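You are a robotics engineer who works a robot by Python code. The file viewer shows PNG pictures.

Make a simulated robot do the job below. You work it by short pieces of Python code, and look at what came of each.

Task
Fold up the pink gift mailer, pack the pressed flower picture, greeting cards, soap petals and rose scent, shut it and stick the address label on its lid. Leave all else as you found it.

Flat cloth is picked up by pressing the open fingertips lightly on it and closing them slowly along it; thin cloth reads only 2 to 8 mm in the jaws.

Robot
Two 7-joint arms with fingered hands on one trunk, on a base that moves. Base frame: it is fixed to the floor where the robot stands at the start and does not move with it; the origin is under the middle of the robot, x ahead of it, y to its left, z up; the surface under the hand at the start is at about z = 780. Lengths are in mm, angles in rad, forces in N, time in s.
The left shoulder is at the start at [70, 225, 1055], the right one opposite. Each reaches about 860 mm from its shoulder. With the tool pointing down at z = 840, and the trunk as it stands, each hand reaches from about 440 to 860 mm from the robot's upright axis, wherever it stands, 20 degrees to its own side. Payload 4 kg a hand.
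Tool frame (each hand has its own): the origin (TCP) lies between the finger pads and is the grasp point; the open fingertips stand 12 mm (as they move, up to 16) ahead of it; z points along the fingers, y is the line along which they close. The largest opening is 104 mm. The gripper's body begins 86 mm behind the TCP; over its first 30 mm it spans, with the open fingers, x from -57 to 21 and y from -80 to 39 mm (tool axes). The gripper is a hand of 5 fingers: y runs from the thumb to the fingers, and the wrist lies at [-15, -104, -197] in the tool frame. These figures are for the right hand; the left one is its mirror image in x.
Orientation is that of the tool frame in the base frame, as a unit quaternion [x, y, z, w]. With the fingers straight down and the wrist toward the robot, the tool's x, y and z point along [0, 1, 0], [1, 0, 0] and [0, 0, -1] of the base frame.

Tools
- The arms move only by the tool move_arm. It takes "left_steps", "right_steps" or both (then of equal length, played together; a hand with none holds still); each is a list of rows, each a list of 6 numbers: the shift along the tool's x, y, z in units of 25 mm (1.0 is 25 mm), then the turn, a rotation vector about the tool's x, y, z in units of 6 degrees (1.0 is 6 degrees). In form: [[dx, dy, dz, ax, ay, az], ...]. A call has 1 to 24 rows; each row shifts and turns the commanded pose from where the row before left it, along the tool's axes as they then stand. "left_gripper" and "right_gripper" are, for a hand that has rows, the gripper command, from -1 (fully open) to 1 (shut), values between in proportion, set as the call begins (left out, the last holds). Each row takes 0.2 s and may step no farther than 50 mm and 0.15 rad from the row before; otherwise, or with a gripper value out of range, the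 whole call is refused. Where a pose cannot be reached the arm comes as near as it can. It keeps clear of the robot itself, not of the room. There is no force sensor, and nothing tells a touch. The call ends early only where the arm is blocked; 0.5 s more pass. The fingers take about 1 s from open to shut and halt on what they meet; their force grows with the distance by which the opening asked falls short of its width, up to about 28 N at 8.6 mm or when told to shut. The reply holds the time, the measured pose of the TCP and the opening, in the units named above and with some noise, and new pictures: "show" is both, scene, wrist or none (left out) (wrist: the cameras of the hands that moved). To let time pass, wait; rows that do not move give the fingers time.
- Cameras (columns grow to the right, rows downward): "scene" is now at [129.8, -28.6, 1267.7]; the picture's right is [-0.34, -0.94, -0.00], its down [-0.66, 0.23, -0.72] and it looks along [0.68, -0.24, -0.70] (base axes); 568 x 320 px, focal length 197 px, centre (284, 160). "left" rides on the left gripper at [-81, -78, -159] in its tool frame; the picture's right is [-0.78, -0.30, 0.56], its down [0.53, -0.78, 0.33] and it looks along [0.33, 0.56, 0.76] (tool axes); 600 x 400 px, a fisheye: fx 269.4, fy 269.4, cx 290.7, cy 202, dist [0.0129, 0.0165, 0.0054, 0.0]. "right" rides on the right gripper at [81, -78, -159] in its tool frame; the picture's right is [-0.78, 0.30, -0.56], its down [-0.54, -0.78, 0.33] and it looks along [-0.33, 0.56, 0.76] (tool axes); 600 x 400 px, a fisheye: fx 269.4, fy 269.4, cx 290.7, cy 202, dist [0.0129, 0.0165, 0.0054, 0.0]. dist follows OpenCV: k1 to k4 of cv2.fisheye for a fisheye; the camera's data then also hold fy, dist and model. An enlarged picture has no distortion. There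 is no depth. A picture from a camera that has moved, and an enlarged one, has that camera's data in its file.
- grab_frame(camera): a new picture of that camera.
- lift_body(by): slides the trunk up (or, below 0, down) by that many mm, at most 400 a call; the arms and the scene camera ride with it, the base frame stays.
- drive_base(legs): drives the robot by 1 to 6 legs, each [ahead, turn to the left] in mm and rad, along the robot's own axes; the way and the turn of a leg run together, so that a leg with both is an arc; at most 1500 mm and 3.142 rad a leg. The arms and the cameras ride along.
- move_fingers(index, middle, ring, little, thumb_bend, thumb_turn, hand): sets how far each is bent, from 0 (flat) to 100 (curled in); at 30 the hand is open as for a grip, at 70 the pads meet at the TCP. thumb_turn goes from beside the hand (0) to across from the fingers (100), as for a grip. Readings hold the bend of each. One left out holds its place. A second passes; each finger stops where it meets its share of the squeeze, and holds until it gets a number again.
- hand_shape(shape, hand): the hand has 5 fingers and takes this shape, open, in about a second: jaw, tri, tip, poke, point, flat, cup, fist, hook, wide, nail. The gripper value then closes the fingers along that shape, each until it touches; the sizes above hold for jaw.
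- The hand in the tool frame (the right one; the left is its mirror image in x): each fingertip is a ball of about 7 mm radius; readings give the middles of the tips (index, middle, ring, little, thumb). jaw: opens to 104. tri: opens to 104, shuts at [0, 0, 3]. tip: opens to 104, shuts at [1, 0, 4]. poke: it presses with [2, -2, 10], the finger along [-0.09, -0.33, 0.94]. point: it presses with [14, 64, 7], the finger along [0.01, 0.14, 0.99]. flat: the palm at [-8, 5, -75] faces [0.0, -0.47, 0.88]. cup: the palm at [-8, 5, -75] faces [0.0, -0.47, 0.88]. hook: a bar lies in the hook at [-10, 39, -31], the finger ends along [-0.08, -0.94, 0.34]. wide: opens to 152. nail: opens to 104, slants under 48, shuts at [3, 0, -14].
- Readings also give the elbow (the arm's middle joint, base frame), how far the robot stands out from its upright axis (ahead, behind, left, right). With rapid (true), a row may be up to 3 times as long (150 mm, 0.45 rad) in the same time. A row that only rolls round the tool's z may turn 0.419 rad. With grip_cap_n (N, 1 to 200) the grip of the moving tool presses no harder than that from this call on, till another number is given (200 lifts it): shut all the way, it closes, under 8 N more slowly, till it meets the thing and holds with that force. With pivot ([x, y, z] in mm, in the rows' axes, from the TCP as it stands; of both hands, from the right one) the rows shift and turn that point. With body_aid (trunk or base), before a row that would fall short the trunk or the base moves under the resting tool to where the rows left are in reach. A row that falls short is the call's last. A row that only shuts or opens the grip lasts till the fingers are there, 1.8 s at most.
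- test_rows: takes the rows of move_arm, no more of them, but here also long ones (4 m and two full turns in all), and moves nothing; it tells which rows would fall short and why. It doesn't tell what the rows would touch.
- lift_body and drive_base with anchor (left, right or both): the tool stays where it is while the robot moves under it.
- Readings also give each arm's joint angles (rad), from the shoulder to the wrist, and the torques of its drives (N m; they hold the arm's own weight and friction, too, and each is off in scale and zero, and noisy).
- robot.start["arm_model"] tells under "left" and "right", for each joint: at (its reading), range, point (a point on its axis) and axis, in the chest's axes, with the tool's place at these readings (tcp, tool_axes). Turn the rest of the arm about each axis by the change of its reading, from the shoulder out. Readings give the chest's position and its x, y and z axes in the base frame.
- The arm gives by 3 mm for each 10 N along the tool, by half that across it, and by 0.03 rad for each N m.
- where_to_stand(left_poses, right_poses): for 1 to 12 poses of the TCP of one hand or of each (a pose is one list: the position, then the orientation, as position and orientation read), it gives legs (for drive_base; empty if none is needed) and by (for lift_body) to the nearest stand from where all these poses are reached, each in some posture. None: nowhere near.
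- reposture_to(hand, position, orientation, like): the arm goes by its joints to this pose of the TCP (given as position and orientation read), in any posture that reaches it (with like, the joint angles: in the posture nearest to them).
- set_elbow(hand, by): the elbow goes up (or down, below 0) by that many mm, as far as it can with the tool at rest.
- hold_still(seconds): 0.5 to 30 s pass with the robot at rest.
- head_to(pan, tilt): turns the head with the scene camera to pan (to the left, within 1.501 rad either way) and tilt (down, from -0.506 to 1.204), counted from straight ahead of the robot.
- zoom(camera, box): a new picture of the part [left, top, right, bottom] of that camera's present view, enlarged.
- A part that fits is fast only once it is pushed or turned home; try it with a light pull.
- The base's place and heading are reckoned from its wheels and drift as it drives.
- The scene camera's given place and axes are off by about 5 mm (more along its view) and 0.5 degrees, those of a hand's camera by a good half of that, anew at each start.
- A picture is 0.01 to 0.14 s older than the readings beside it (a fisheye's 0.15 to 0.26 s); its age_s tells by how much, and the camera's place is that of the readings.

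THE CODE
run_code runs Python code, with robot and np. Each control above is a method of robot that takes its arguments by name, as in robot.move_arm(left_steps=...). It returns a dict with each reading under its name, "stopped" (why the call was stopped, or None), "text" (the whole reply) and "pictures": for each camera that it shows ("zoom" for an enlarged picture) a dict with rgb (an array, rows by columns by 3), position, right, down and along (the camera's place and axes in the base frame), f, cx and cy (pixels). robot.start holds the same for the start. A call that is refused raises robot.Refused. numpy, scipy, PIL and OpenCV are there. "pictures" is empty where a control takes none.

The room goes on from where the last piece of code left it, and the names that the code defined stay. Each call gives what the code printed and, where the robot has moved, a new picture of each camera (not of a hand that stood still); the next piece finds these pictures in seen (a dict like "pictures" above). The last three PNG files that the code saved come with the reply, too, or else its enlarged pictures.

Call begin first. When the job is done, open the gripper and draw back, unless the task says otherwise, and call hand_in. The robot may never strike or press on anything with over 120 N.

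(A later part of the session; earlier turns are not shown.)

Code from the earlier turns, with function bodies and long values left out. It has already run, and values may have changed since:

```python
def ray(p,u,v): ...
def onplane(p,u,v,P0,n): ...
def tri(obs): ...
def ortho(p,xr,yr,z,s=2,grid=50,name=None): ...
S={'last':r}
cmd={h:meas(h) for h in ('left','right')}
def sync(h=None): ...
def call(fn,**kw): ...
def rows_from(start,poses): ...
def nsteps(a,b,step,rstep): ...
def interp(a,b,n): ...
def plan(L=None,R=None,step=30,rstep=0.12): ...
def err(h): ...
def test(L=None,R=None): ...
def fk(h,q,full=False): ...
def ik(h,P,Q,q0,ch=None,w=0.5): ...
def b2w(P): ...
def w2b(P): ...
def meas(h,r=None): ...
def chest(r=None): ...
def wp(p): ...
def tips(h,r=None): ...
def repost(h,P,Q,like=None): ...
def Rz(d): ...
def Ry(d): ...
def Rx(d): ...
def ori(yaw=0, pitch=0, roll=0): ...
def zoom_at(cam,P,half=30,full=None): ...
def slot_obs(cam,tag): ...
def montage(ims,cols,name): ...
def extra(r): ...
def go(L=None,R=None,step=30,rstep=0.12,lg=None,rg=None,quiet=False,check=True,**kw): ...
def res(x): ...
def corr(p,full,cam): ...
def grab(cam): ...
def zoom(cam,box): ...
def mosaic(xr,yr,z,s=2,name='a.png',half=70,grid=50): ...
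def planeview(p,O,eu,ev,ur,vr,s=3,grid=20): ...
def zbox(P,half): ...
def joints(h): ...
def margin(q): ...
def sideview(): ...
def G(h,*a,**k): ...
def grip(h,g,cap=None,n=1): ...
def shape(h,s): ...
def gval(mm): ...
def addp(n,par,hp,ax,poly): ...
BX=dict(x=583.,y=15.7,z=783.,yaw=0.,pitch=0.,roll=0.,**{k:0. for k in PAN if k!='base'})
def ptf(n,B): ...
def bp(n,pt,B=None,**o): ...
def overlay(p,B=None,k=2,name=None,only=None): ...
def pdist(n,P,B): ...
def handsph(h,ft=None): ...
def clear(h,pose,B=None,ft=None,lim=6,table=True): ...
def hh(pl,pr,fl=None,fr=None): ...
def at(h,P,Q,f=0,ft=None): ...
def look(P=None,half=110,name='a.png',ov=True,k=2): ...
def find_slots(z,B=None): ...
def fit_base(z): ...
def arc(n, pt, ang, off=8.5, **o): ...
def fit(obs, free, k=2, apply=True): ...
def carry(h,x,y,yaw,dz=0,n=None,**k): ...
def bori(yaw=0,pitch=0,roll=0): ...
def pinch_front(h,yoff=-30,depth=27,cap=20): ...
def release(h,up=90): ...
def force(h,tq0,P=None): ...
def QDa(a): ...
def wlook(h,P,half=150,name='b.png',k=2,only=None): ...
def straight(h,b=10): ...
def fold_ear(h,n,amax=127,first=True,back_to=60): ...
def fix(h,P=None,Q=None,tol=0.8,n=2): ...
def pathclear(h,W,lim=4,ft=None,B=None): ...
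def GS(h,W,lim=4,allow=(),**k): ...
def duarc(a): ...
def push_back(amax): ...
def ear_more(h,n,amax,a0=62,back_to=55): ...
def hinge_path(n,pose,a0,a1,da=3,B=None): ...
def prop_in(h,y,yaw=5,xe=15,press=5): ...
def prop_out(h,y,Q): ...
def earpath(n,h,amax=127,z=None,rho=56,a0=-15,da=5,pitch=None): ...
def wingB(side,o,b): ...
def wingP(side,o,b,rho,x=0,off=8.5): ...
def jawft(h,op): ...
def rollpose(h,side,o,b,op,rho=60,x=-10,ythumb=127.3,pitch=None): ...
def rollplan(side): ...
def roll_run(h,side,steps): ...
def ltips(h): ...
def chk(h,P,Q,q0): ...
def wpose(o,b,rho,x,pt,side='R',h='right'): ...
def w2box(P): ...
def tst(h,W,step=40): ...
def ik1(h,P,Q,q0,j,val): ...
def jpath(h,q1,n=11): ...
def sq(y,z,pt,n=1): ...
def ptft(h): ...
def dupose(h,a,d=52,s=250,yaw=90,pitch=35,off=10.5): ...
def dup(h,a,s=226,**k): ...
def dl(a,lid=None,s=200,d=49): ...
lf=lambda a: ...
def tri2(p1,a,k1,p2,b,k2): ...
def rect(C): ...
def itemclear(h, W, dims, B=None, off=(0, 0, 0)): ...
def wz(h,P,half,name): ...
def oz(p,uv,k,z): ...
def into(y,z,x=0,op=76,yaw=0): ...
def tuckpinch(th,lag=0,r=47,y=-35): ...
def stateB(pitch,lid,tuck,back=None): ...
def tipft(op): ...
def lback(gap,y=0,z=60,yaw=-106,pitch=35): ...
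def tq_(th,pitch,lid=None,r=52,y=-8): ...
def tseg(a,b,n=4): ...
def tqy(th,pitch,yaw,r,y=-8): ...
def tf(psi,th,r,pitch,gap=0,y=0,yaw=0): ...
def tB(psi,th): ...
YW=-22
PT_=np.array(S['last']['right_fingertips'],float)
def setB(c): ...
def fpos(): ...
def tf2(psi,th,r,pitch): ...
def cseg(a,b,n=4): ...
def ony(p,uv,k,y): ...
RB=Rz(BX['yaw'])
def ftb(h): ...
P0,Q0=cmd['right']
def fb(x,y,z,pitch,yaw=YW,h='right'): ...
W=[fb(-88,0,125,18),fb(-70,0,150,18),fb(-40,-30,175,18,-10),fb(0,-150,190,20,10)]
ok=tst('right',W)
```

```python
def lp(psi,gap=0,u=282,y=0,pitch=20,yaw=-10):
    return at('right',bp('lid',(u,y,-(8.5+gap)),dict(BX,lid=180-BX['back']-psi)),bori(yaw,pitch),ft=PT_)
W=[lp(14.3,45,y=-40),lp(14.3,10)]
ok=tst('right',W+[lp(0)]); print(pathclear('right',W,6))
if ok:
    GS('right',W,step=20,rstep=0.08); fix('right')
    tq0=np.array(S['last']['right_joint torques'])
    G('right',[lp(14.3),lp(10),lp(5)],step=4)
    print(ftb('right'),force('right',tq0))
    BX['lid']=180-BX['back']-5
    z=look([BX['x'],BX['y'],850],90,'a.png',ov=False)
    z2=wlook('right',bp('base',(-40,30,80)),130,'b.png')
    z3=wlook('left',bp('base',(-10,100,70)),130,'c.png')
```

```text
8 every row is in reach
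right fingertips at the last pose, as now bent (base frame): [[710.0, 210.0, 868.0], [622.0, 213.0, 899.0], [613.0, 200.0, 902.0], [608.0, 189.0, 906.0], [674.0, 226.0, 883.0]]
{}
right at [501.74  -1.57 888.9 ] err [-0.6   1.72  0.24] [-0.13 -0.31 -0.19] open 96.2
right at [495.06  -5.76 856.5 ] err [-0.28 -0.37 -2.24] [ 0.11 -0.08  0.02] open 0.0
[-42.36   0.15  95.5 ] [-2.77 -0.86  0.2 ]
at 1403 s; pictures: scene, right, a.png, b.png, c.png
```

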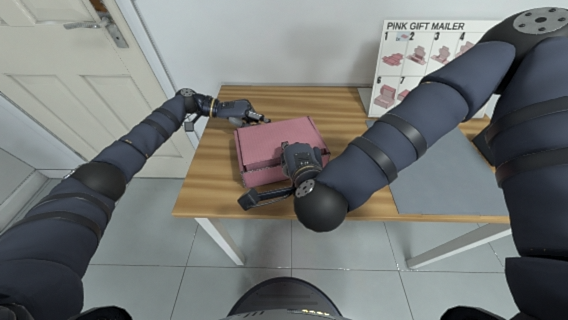

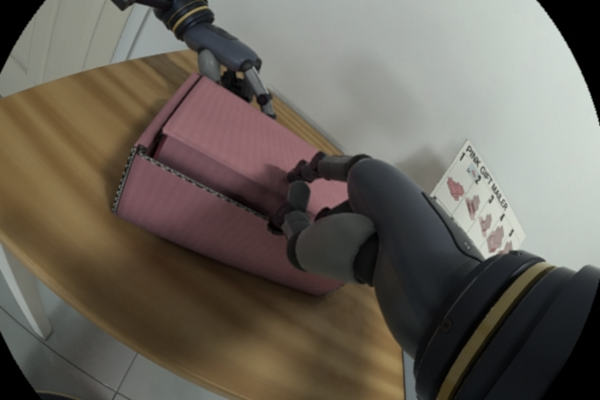

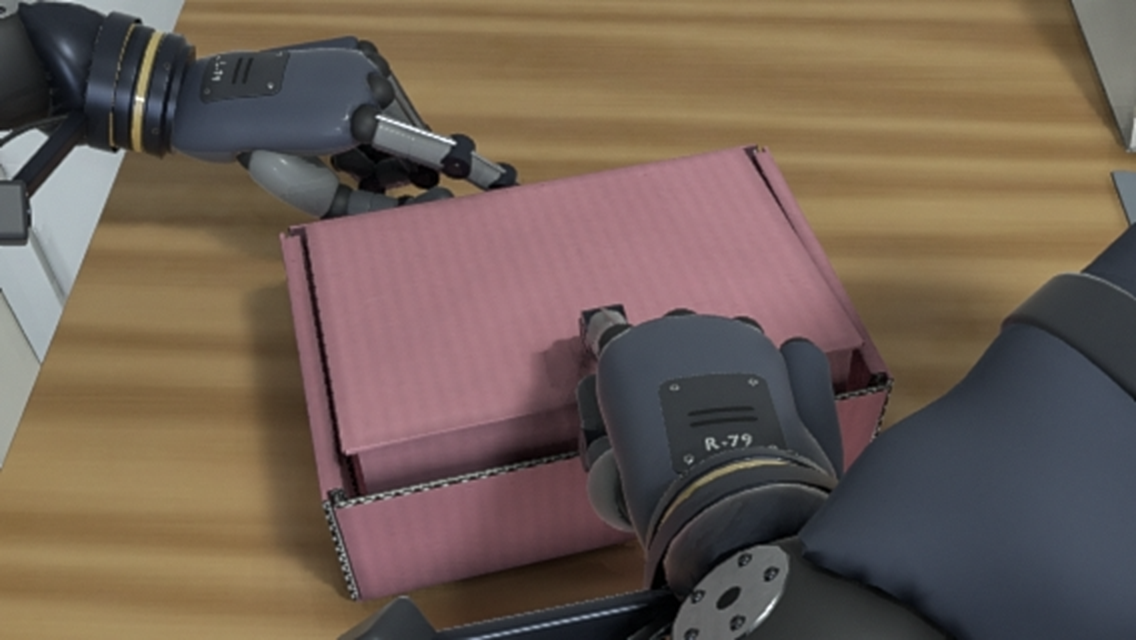

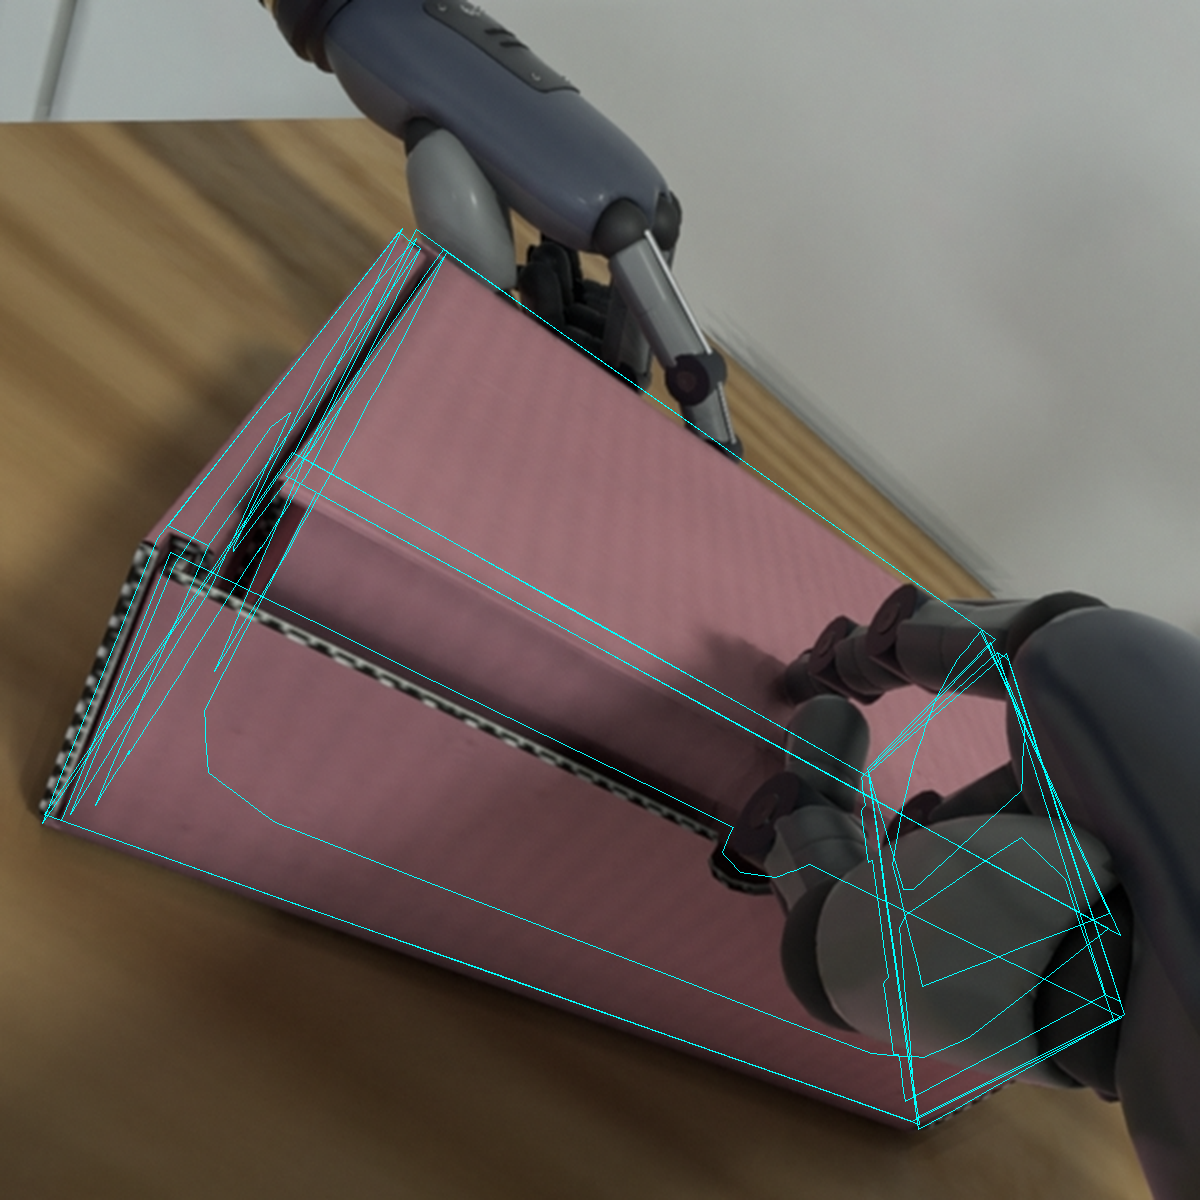

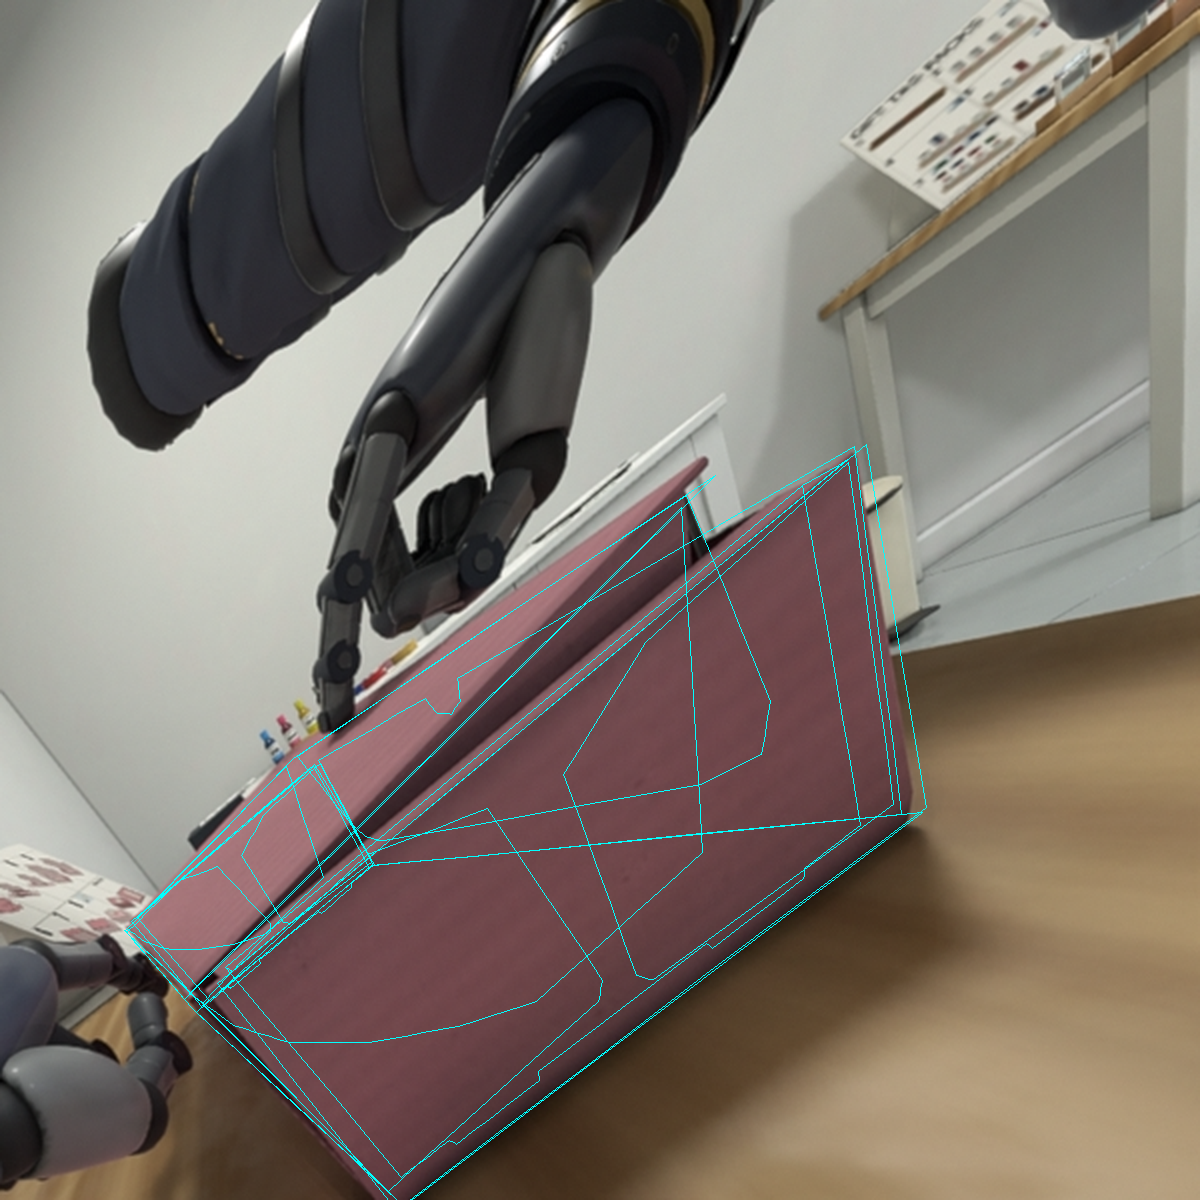

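```python
G('right',[lp(2.5),lp(0),lp(-0.5)],step=3)
print(ftb('right'),force('right',tq0),S['last']['right_fingertips'][0])
BX['lid']=180-BX['back']
z=look([BX['x'],BX['y'],850],90,'a.png',ov=False)
z2=wz('right',bp('base',(-40,30,80)),130,'b.png')
z3=wz('left',bp('base',(-10,100,70)),130,'c.png')
```

```text
right at [493.84  -8.17 843.9 ] err [-0.26 -2.4  -2.6 ] [ 0.06 -0.16 -0.05] open 96.1
[-44.9   -2.05  82.31] [-3.03 -0.89  0.25] [14.2, 61.8, -0.1]
at 1404 s; pictures: scene, right, a.png, b.png, c.png
```

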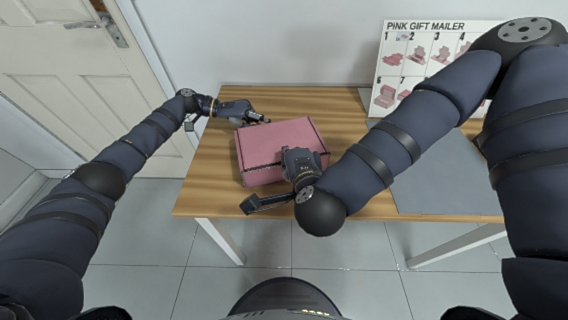

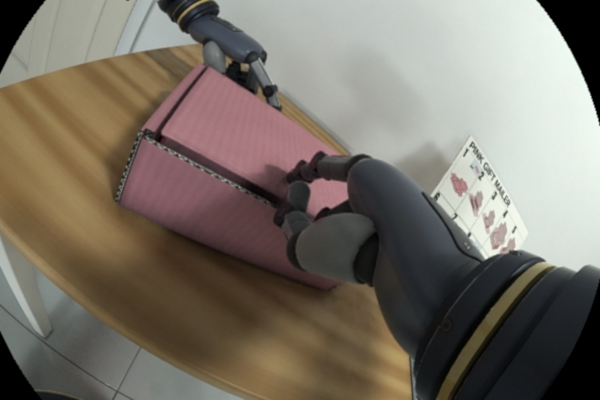

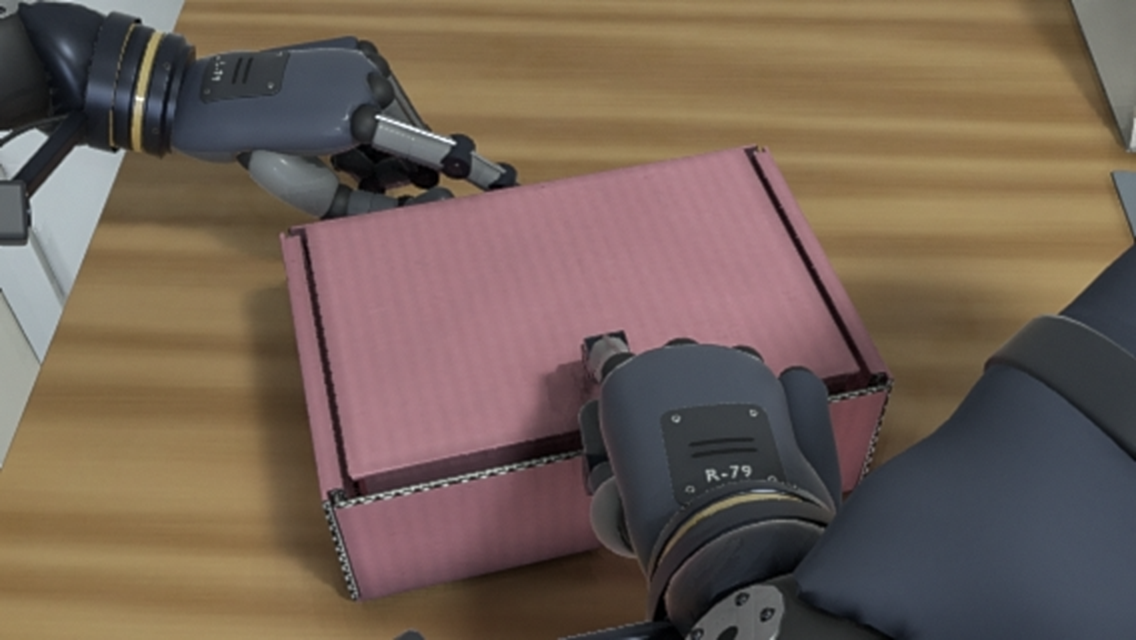

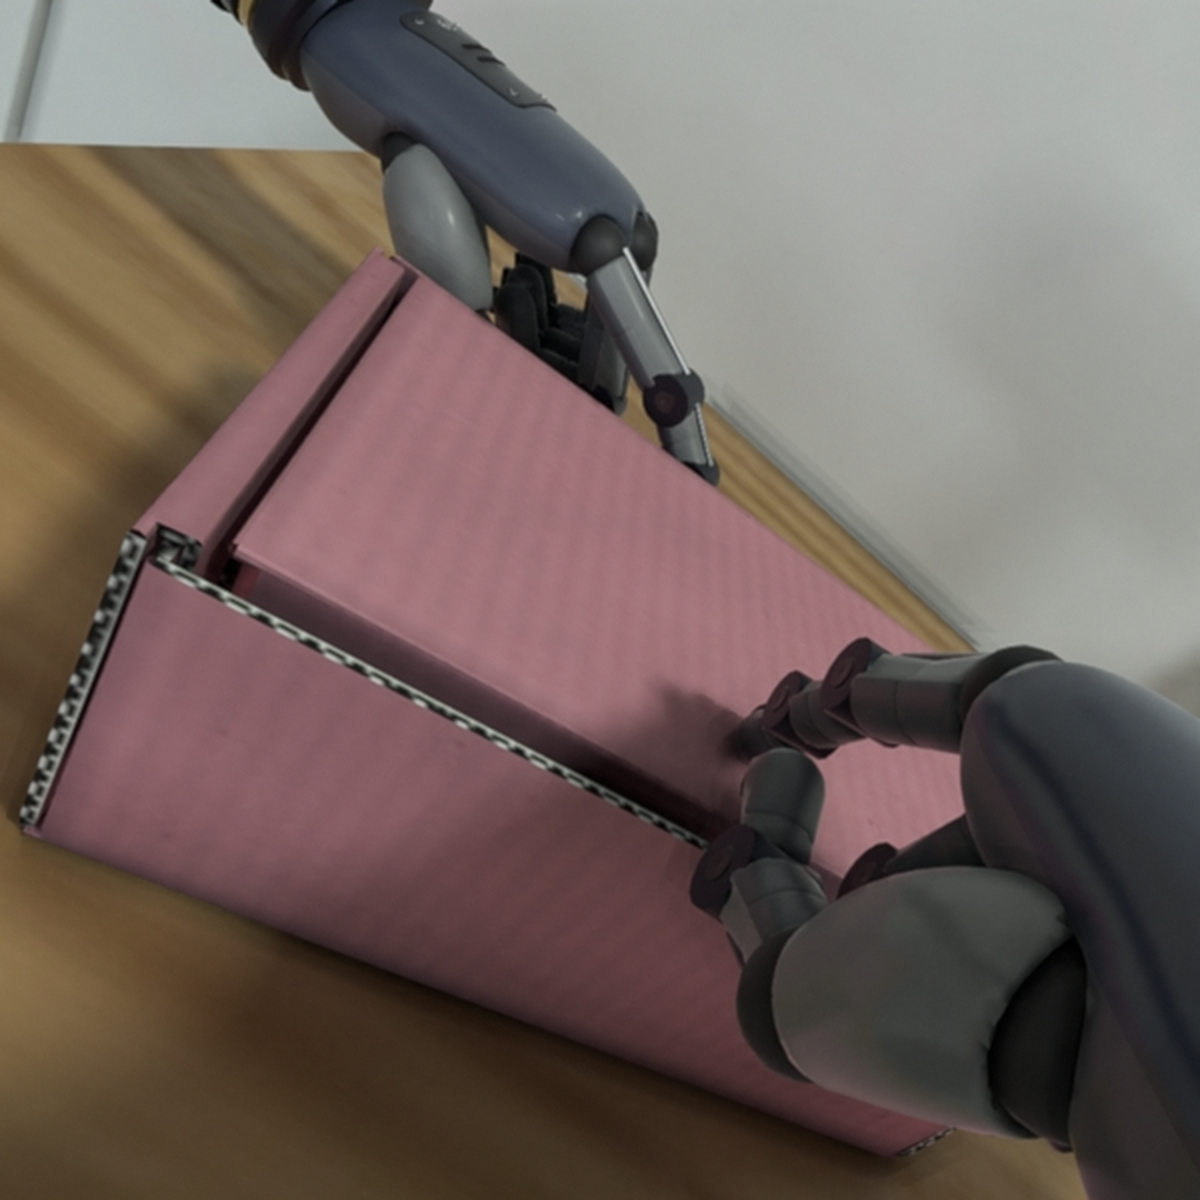

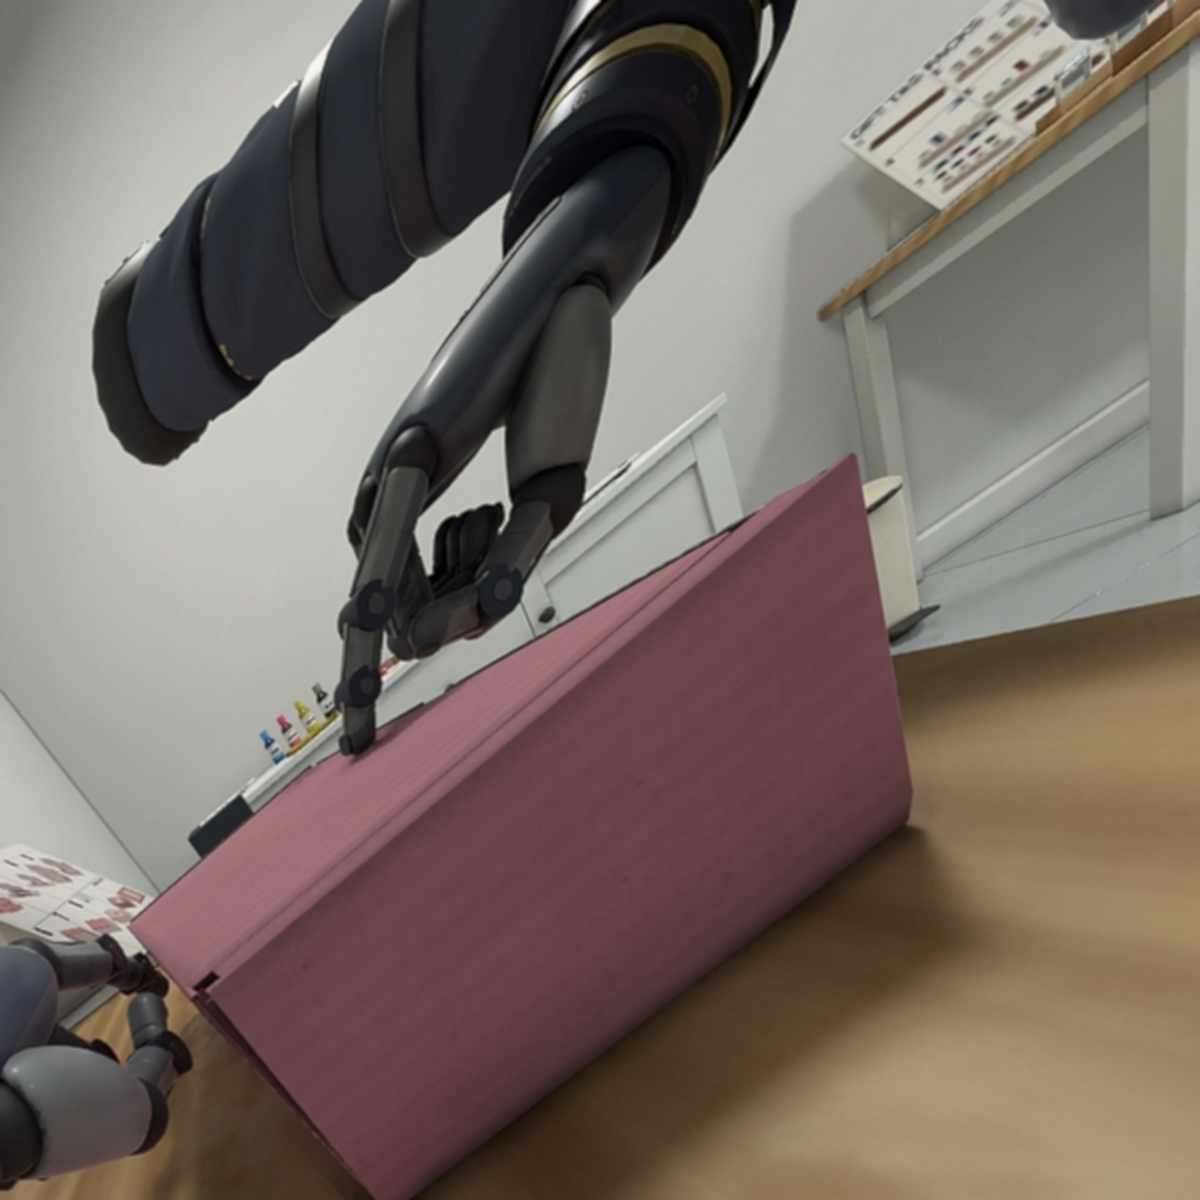

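```python
G('right',[lp(0,5),lp(0,30)],step=5)
call('hold_still',seconds=2)
z=look([BX['x'],BX['y'],850],90,'a.png',ov=False)
z2=wz('right',bp('base',(-40,30,80)),130,'b.png')
z3=wz('left',bp('base',(-10,100,70)),130,'c.png')
```

```text
right at [495.83  -7.72 879.1 ] err [ 1.66 -1.97  1.48] [-0.02  0.14 -0.06] open 96.1
at 1408 s; pictures: scene, right, a.png, b.png, c.png
```

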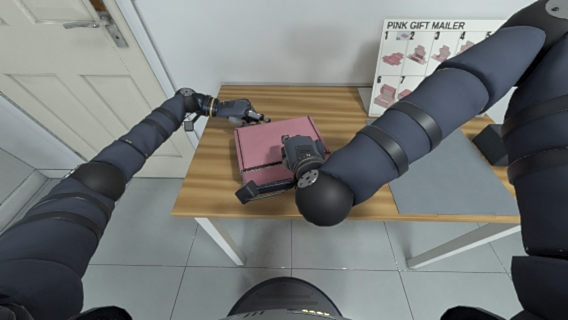

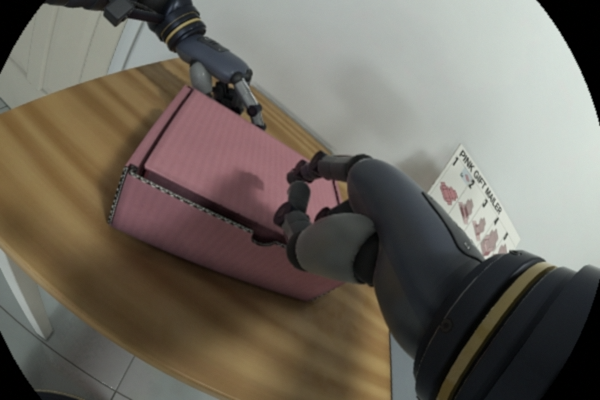

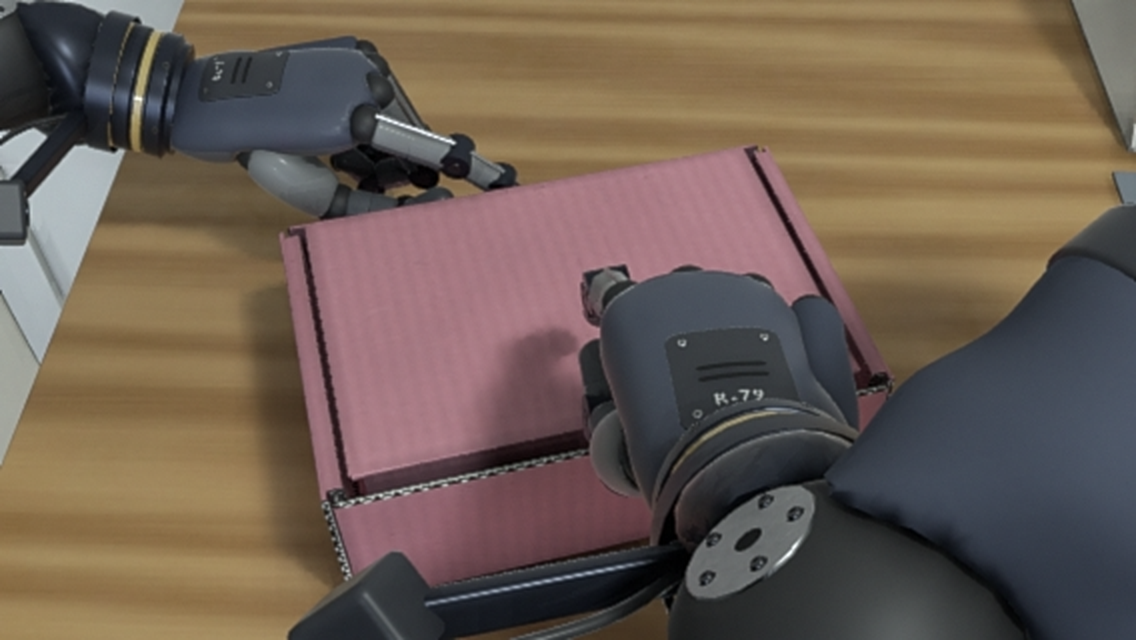

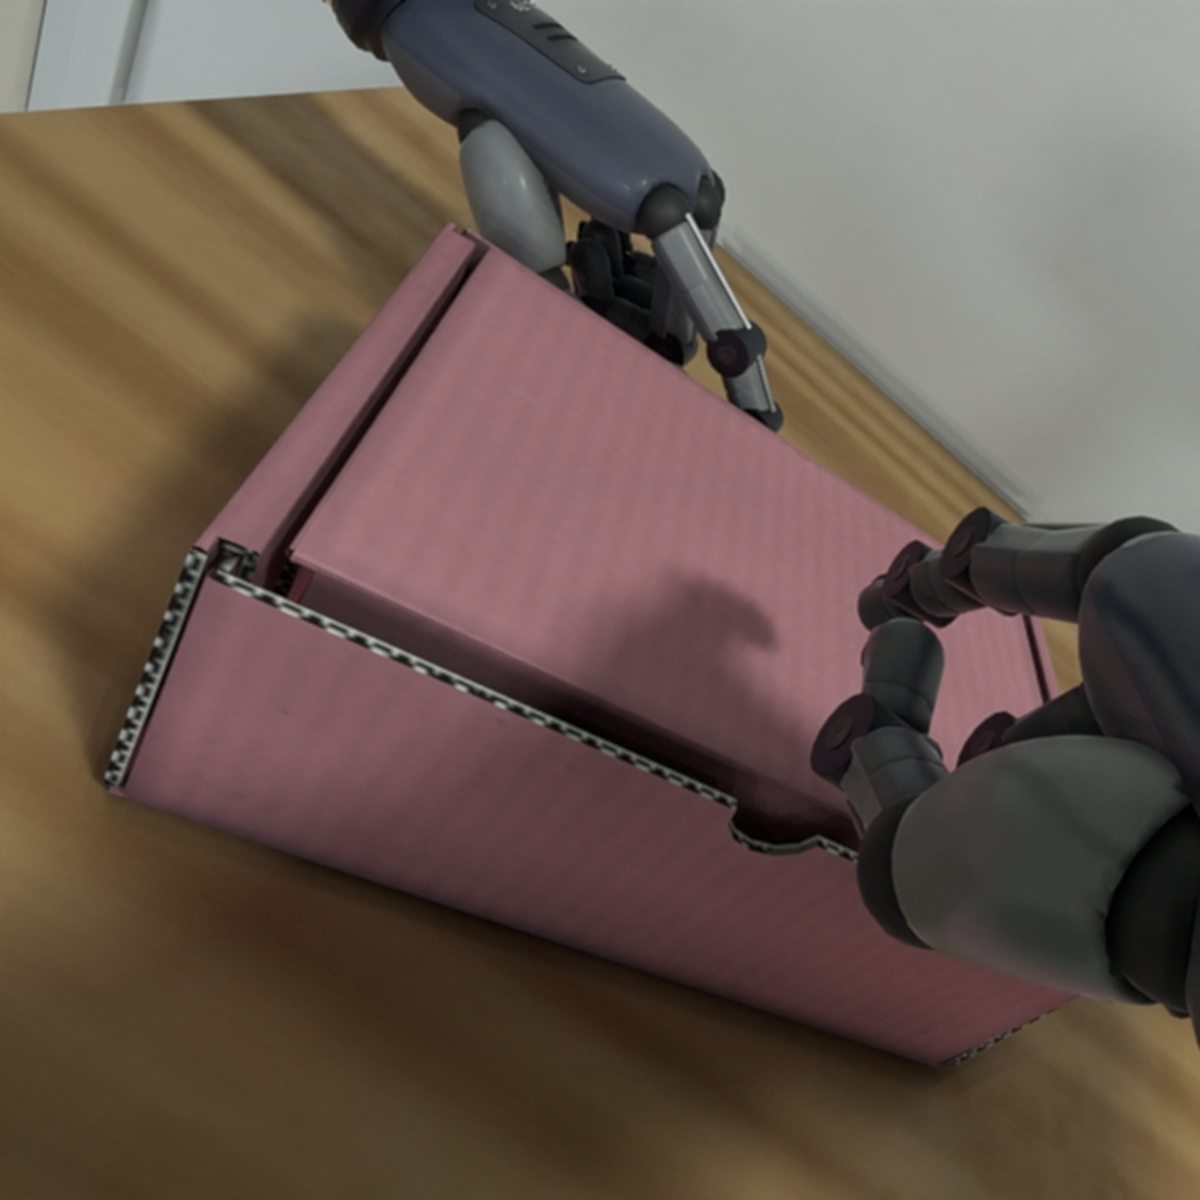

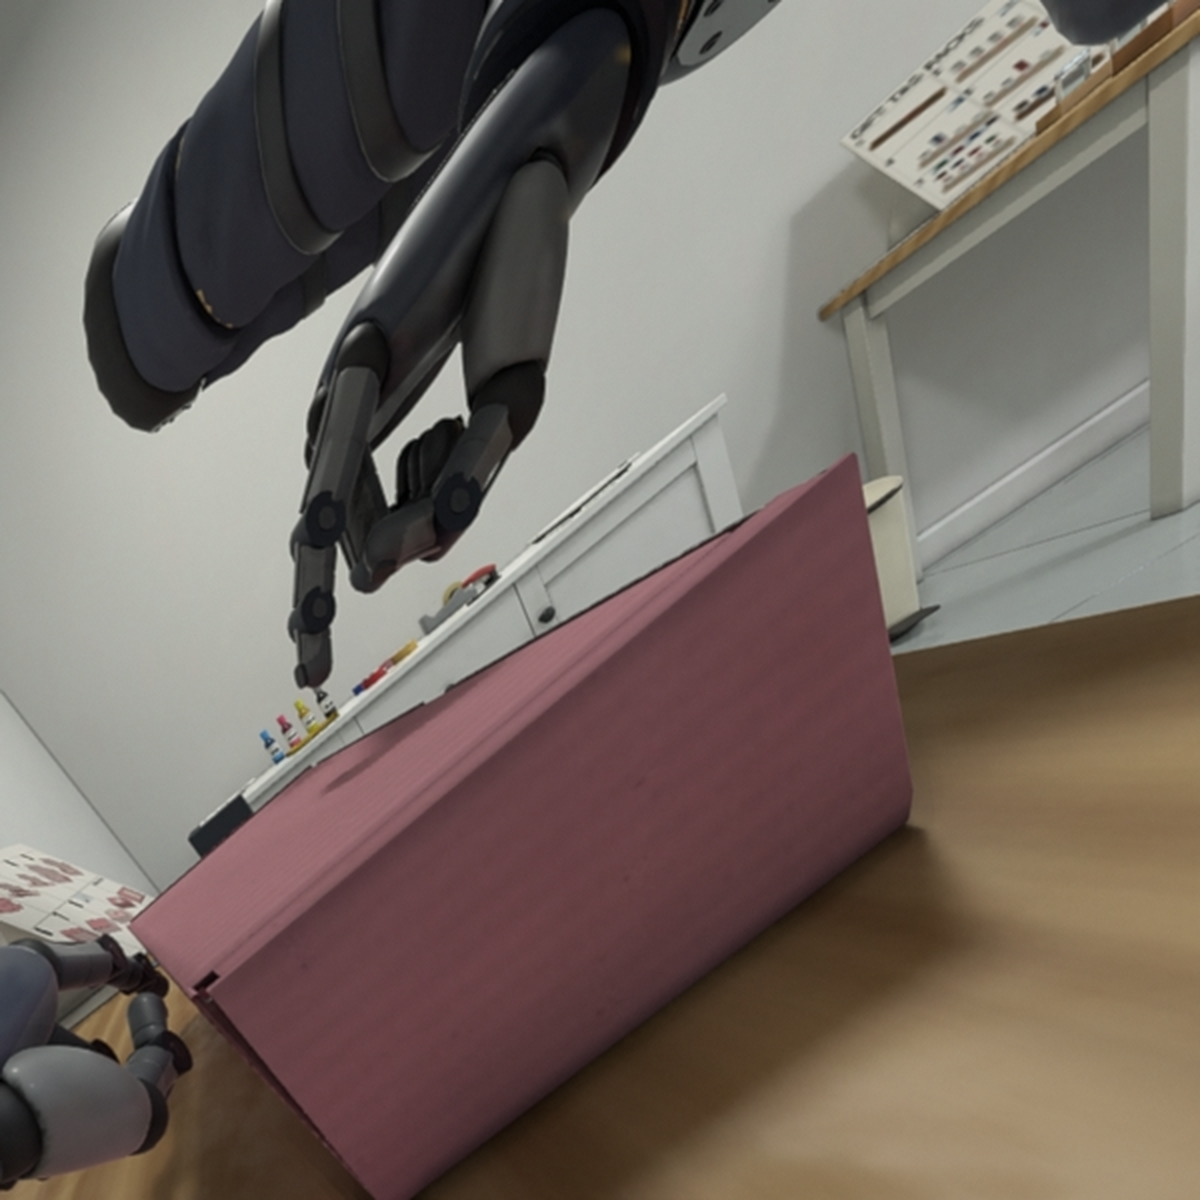

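```python
def rfront(gap,z=56,y=0,pitch=20): return at('right',bp('front',(-76-z,y,-(8.5+gap))),bori(-15,pitch),ft=PT_)
W=[fb(-100,0,110,20,-15),rfront(14,z=70),rfront(10),rfront(2)]
ok=tst('right',W); print(pathclear('right',W,6))
if ok:
    G('right',W,step=12); fix('right')
    print(ftb('right'),ftb('left'))
    tqR=np.array(S['last']['right_joint torques']); tqL=np.array(S['last']['left_joint torques'])
    go(L=lback(-5.5),R=rfront(-3.5),step=2)
    print(ftb('right'),ftb('left'),force('right',tqR),force('left',tqL))
    z=look([BX['x'],BX['y'],850],90,'a.png',ov=False)
    z2=wz('right',bp('base',(-40,30,80)),130,'b.png')
    z3=wz('left',bp('base',(40,100,60)),130,'c.png')
```

```text
6 right hand would fall short: row 2 (row 2: joint 4 at its end (1 is at the shoulder); short by 30.0 mm and 0.035 rad; another posture of the arm reaches the last pose; with body_aid the robot looks for a place from which the rows are in reach)
right fingertips at the last pose, as now bent (base frame): [[664.0, 216.0, 837.0], [577.0, 226.0, 868.0], [567.0, 214.0, 872.0], [561.0, 203.0, 876.0], [630.0, 234.0, 852.0]]
{'front:f0': 2.8}
at 1408 s; pictures: scene
```

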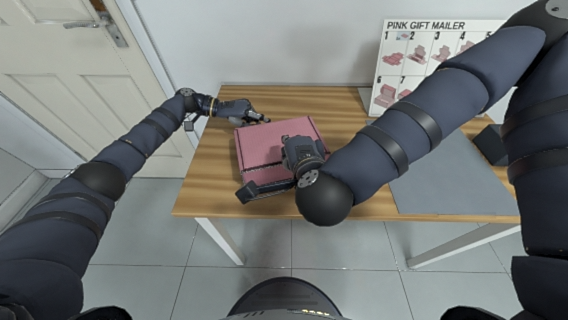

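```python
def rfront(gap,z=56,y=0,pitch=20): return at('right',bp('front',(-76-z,y,-(8.5+gap))),bori(-30,pitch),ft=PT_)
W=[fb(-60,0,115,20,-30),fb(-95,0,100,20,-30),rfront(10,z=70),rfront(8),rfront(2)]
ok=tst('right',W); print(pathclear('right',W,6))
if ok:
    G('right',W,step=12); fix('right')
    print(ftb('right'),ftb('left'))
    tqR=np.array(S['last']['right_joint torques']); tqL=np.array(S['last']['left_joint torques'])
    go(L=lback(-5.5),R=rfront(-3.5),step=2)
    print(ftb('right'),ftb('left'),force('right',tqR),force('left',tqL))
    z=look([BX['x'],BX['y'],850],90,'a.png',ov=False)
    z2=wz('right',bp('base',(-40,30,80)),130,'b.png')
    z3=wz('left',bp('base',(40,100,60)),130,'c.png')
```

```text
7 every row is in reach
right fingertips at the last pose, as now bent (base frame): [[664.0, 216.0, 837.0], [582.0, 248.0, 868.0], [570.0, 239.0, 872.0], [561.0, 230.0, 876.0], [636.0, 242.0, 852.0]]
{'front:f0': 2.7}
right at [446.48  -1.93 815.6 ] err [ 0.81 -3.64 -1.52] [-0.14  0.05  0.15] open 96.1
[-90.58   1.18  55.58] [90.89 -0.79 57.84]
left at [688.65 103.46 806.6 ] err [-0.07  0.2  -0.03] [ 0.06 -0.01 -0.1 ] open 96.1
right at [448.07   2.61 818.9 ] err [-2.86 -0.68  1.51] [-0.24 -0.19  0.41] open 96.1
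[-89.18   0.44  55.66] [88.05 -0.85 58.01] [1.93 0.33 0.28] [-1.96 -1.5  -0.76]
at 1413 s; pictures: scene, right, a.png, b.png, c.png
```

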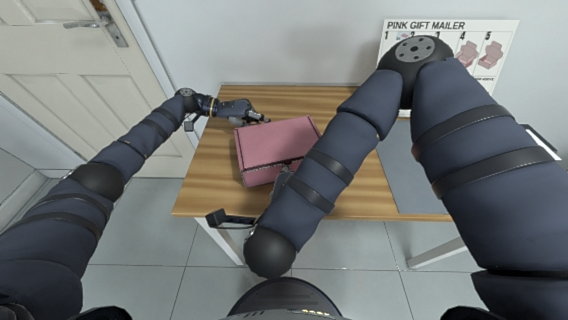

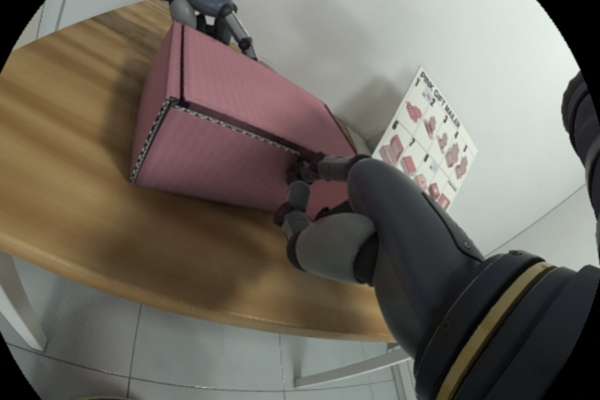

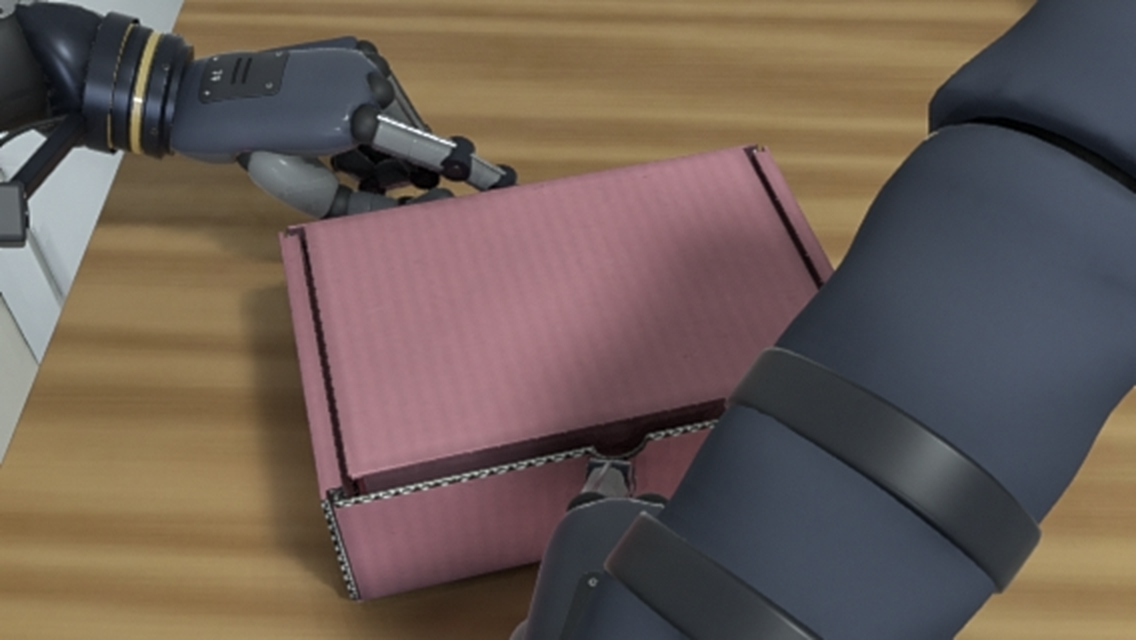

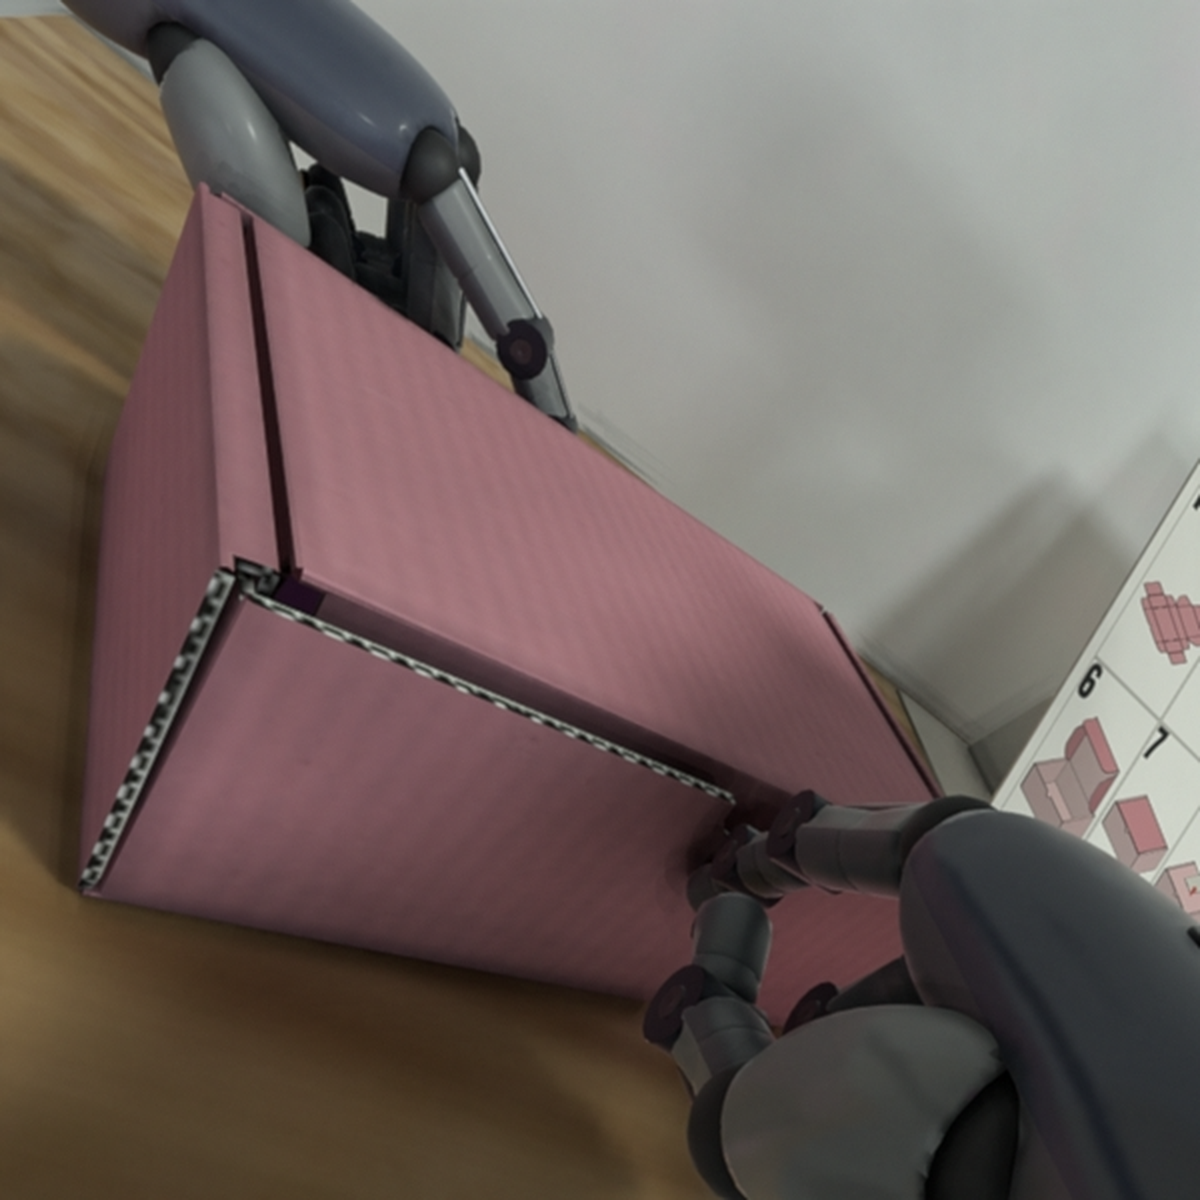

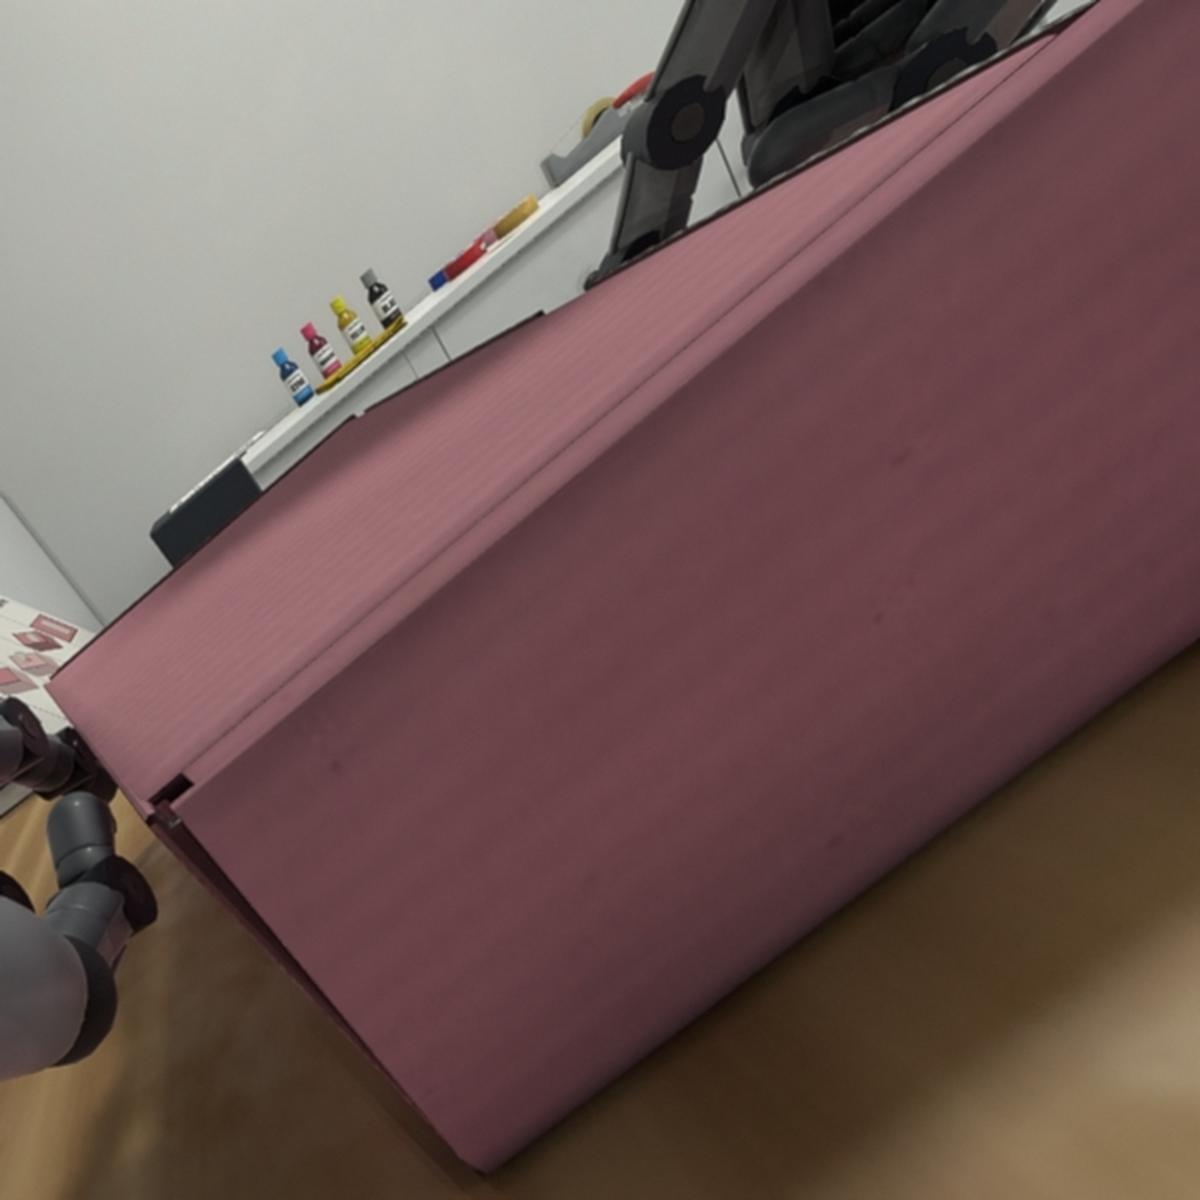

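```python
for gl,gr in [(-8,-6),(-10.5,-8)]:
    go(L=lback(gl),R=rfront(gr),step=2,quiet=True)
    fr,fl=force('right',tqR),force('left',tqL)
    print(ftb('right'),ftb('left'),fr,fl)
    if np.linalg.norm(fr)>9: break
z=look([BX['x'],BX['y'],850],90,'a.png',ov=False)
z2=wz('right',bp('base',(-40,30,80)),130,'b.png')
z3=wz('left',bp('base',(40,100,60)),130,'c.png')
```

```text
[-86.16   2.81  56.13] [87.22 -1.07 60.12] [3.37 0.73 0.84] [-2.71 -0.53  0.46]
[-83.69   1.33  57.16] [86.66  0.13 59.62] [4.56 0.91 1.57] [-5.54 -2.13  0.14]
at 1415 s; pictures: scene, right, left, a.png, b.png, c.png
```

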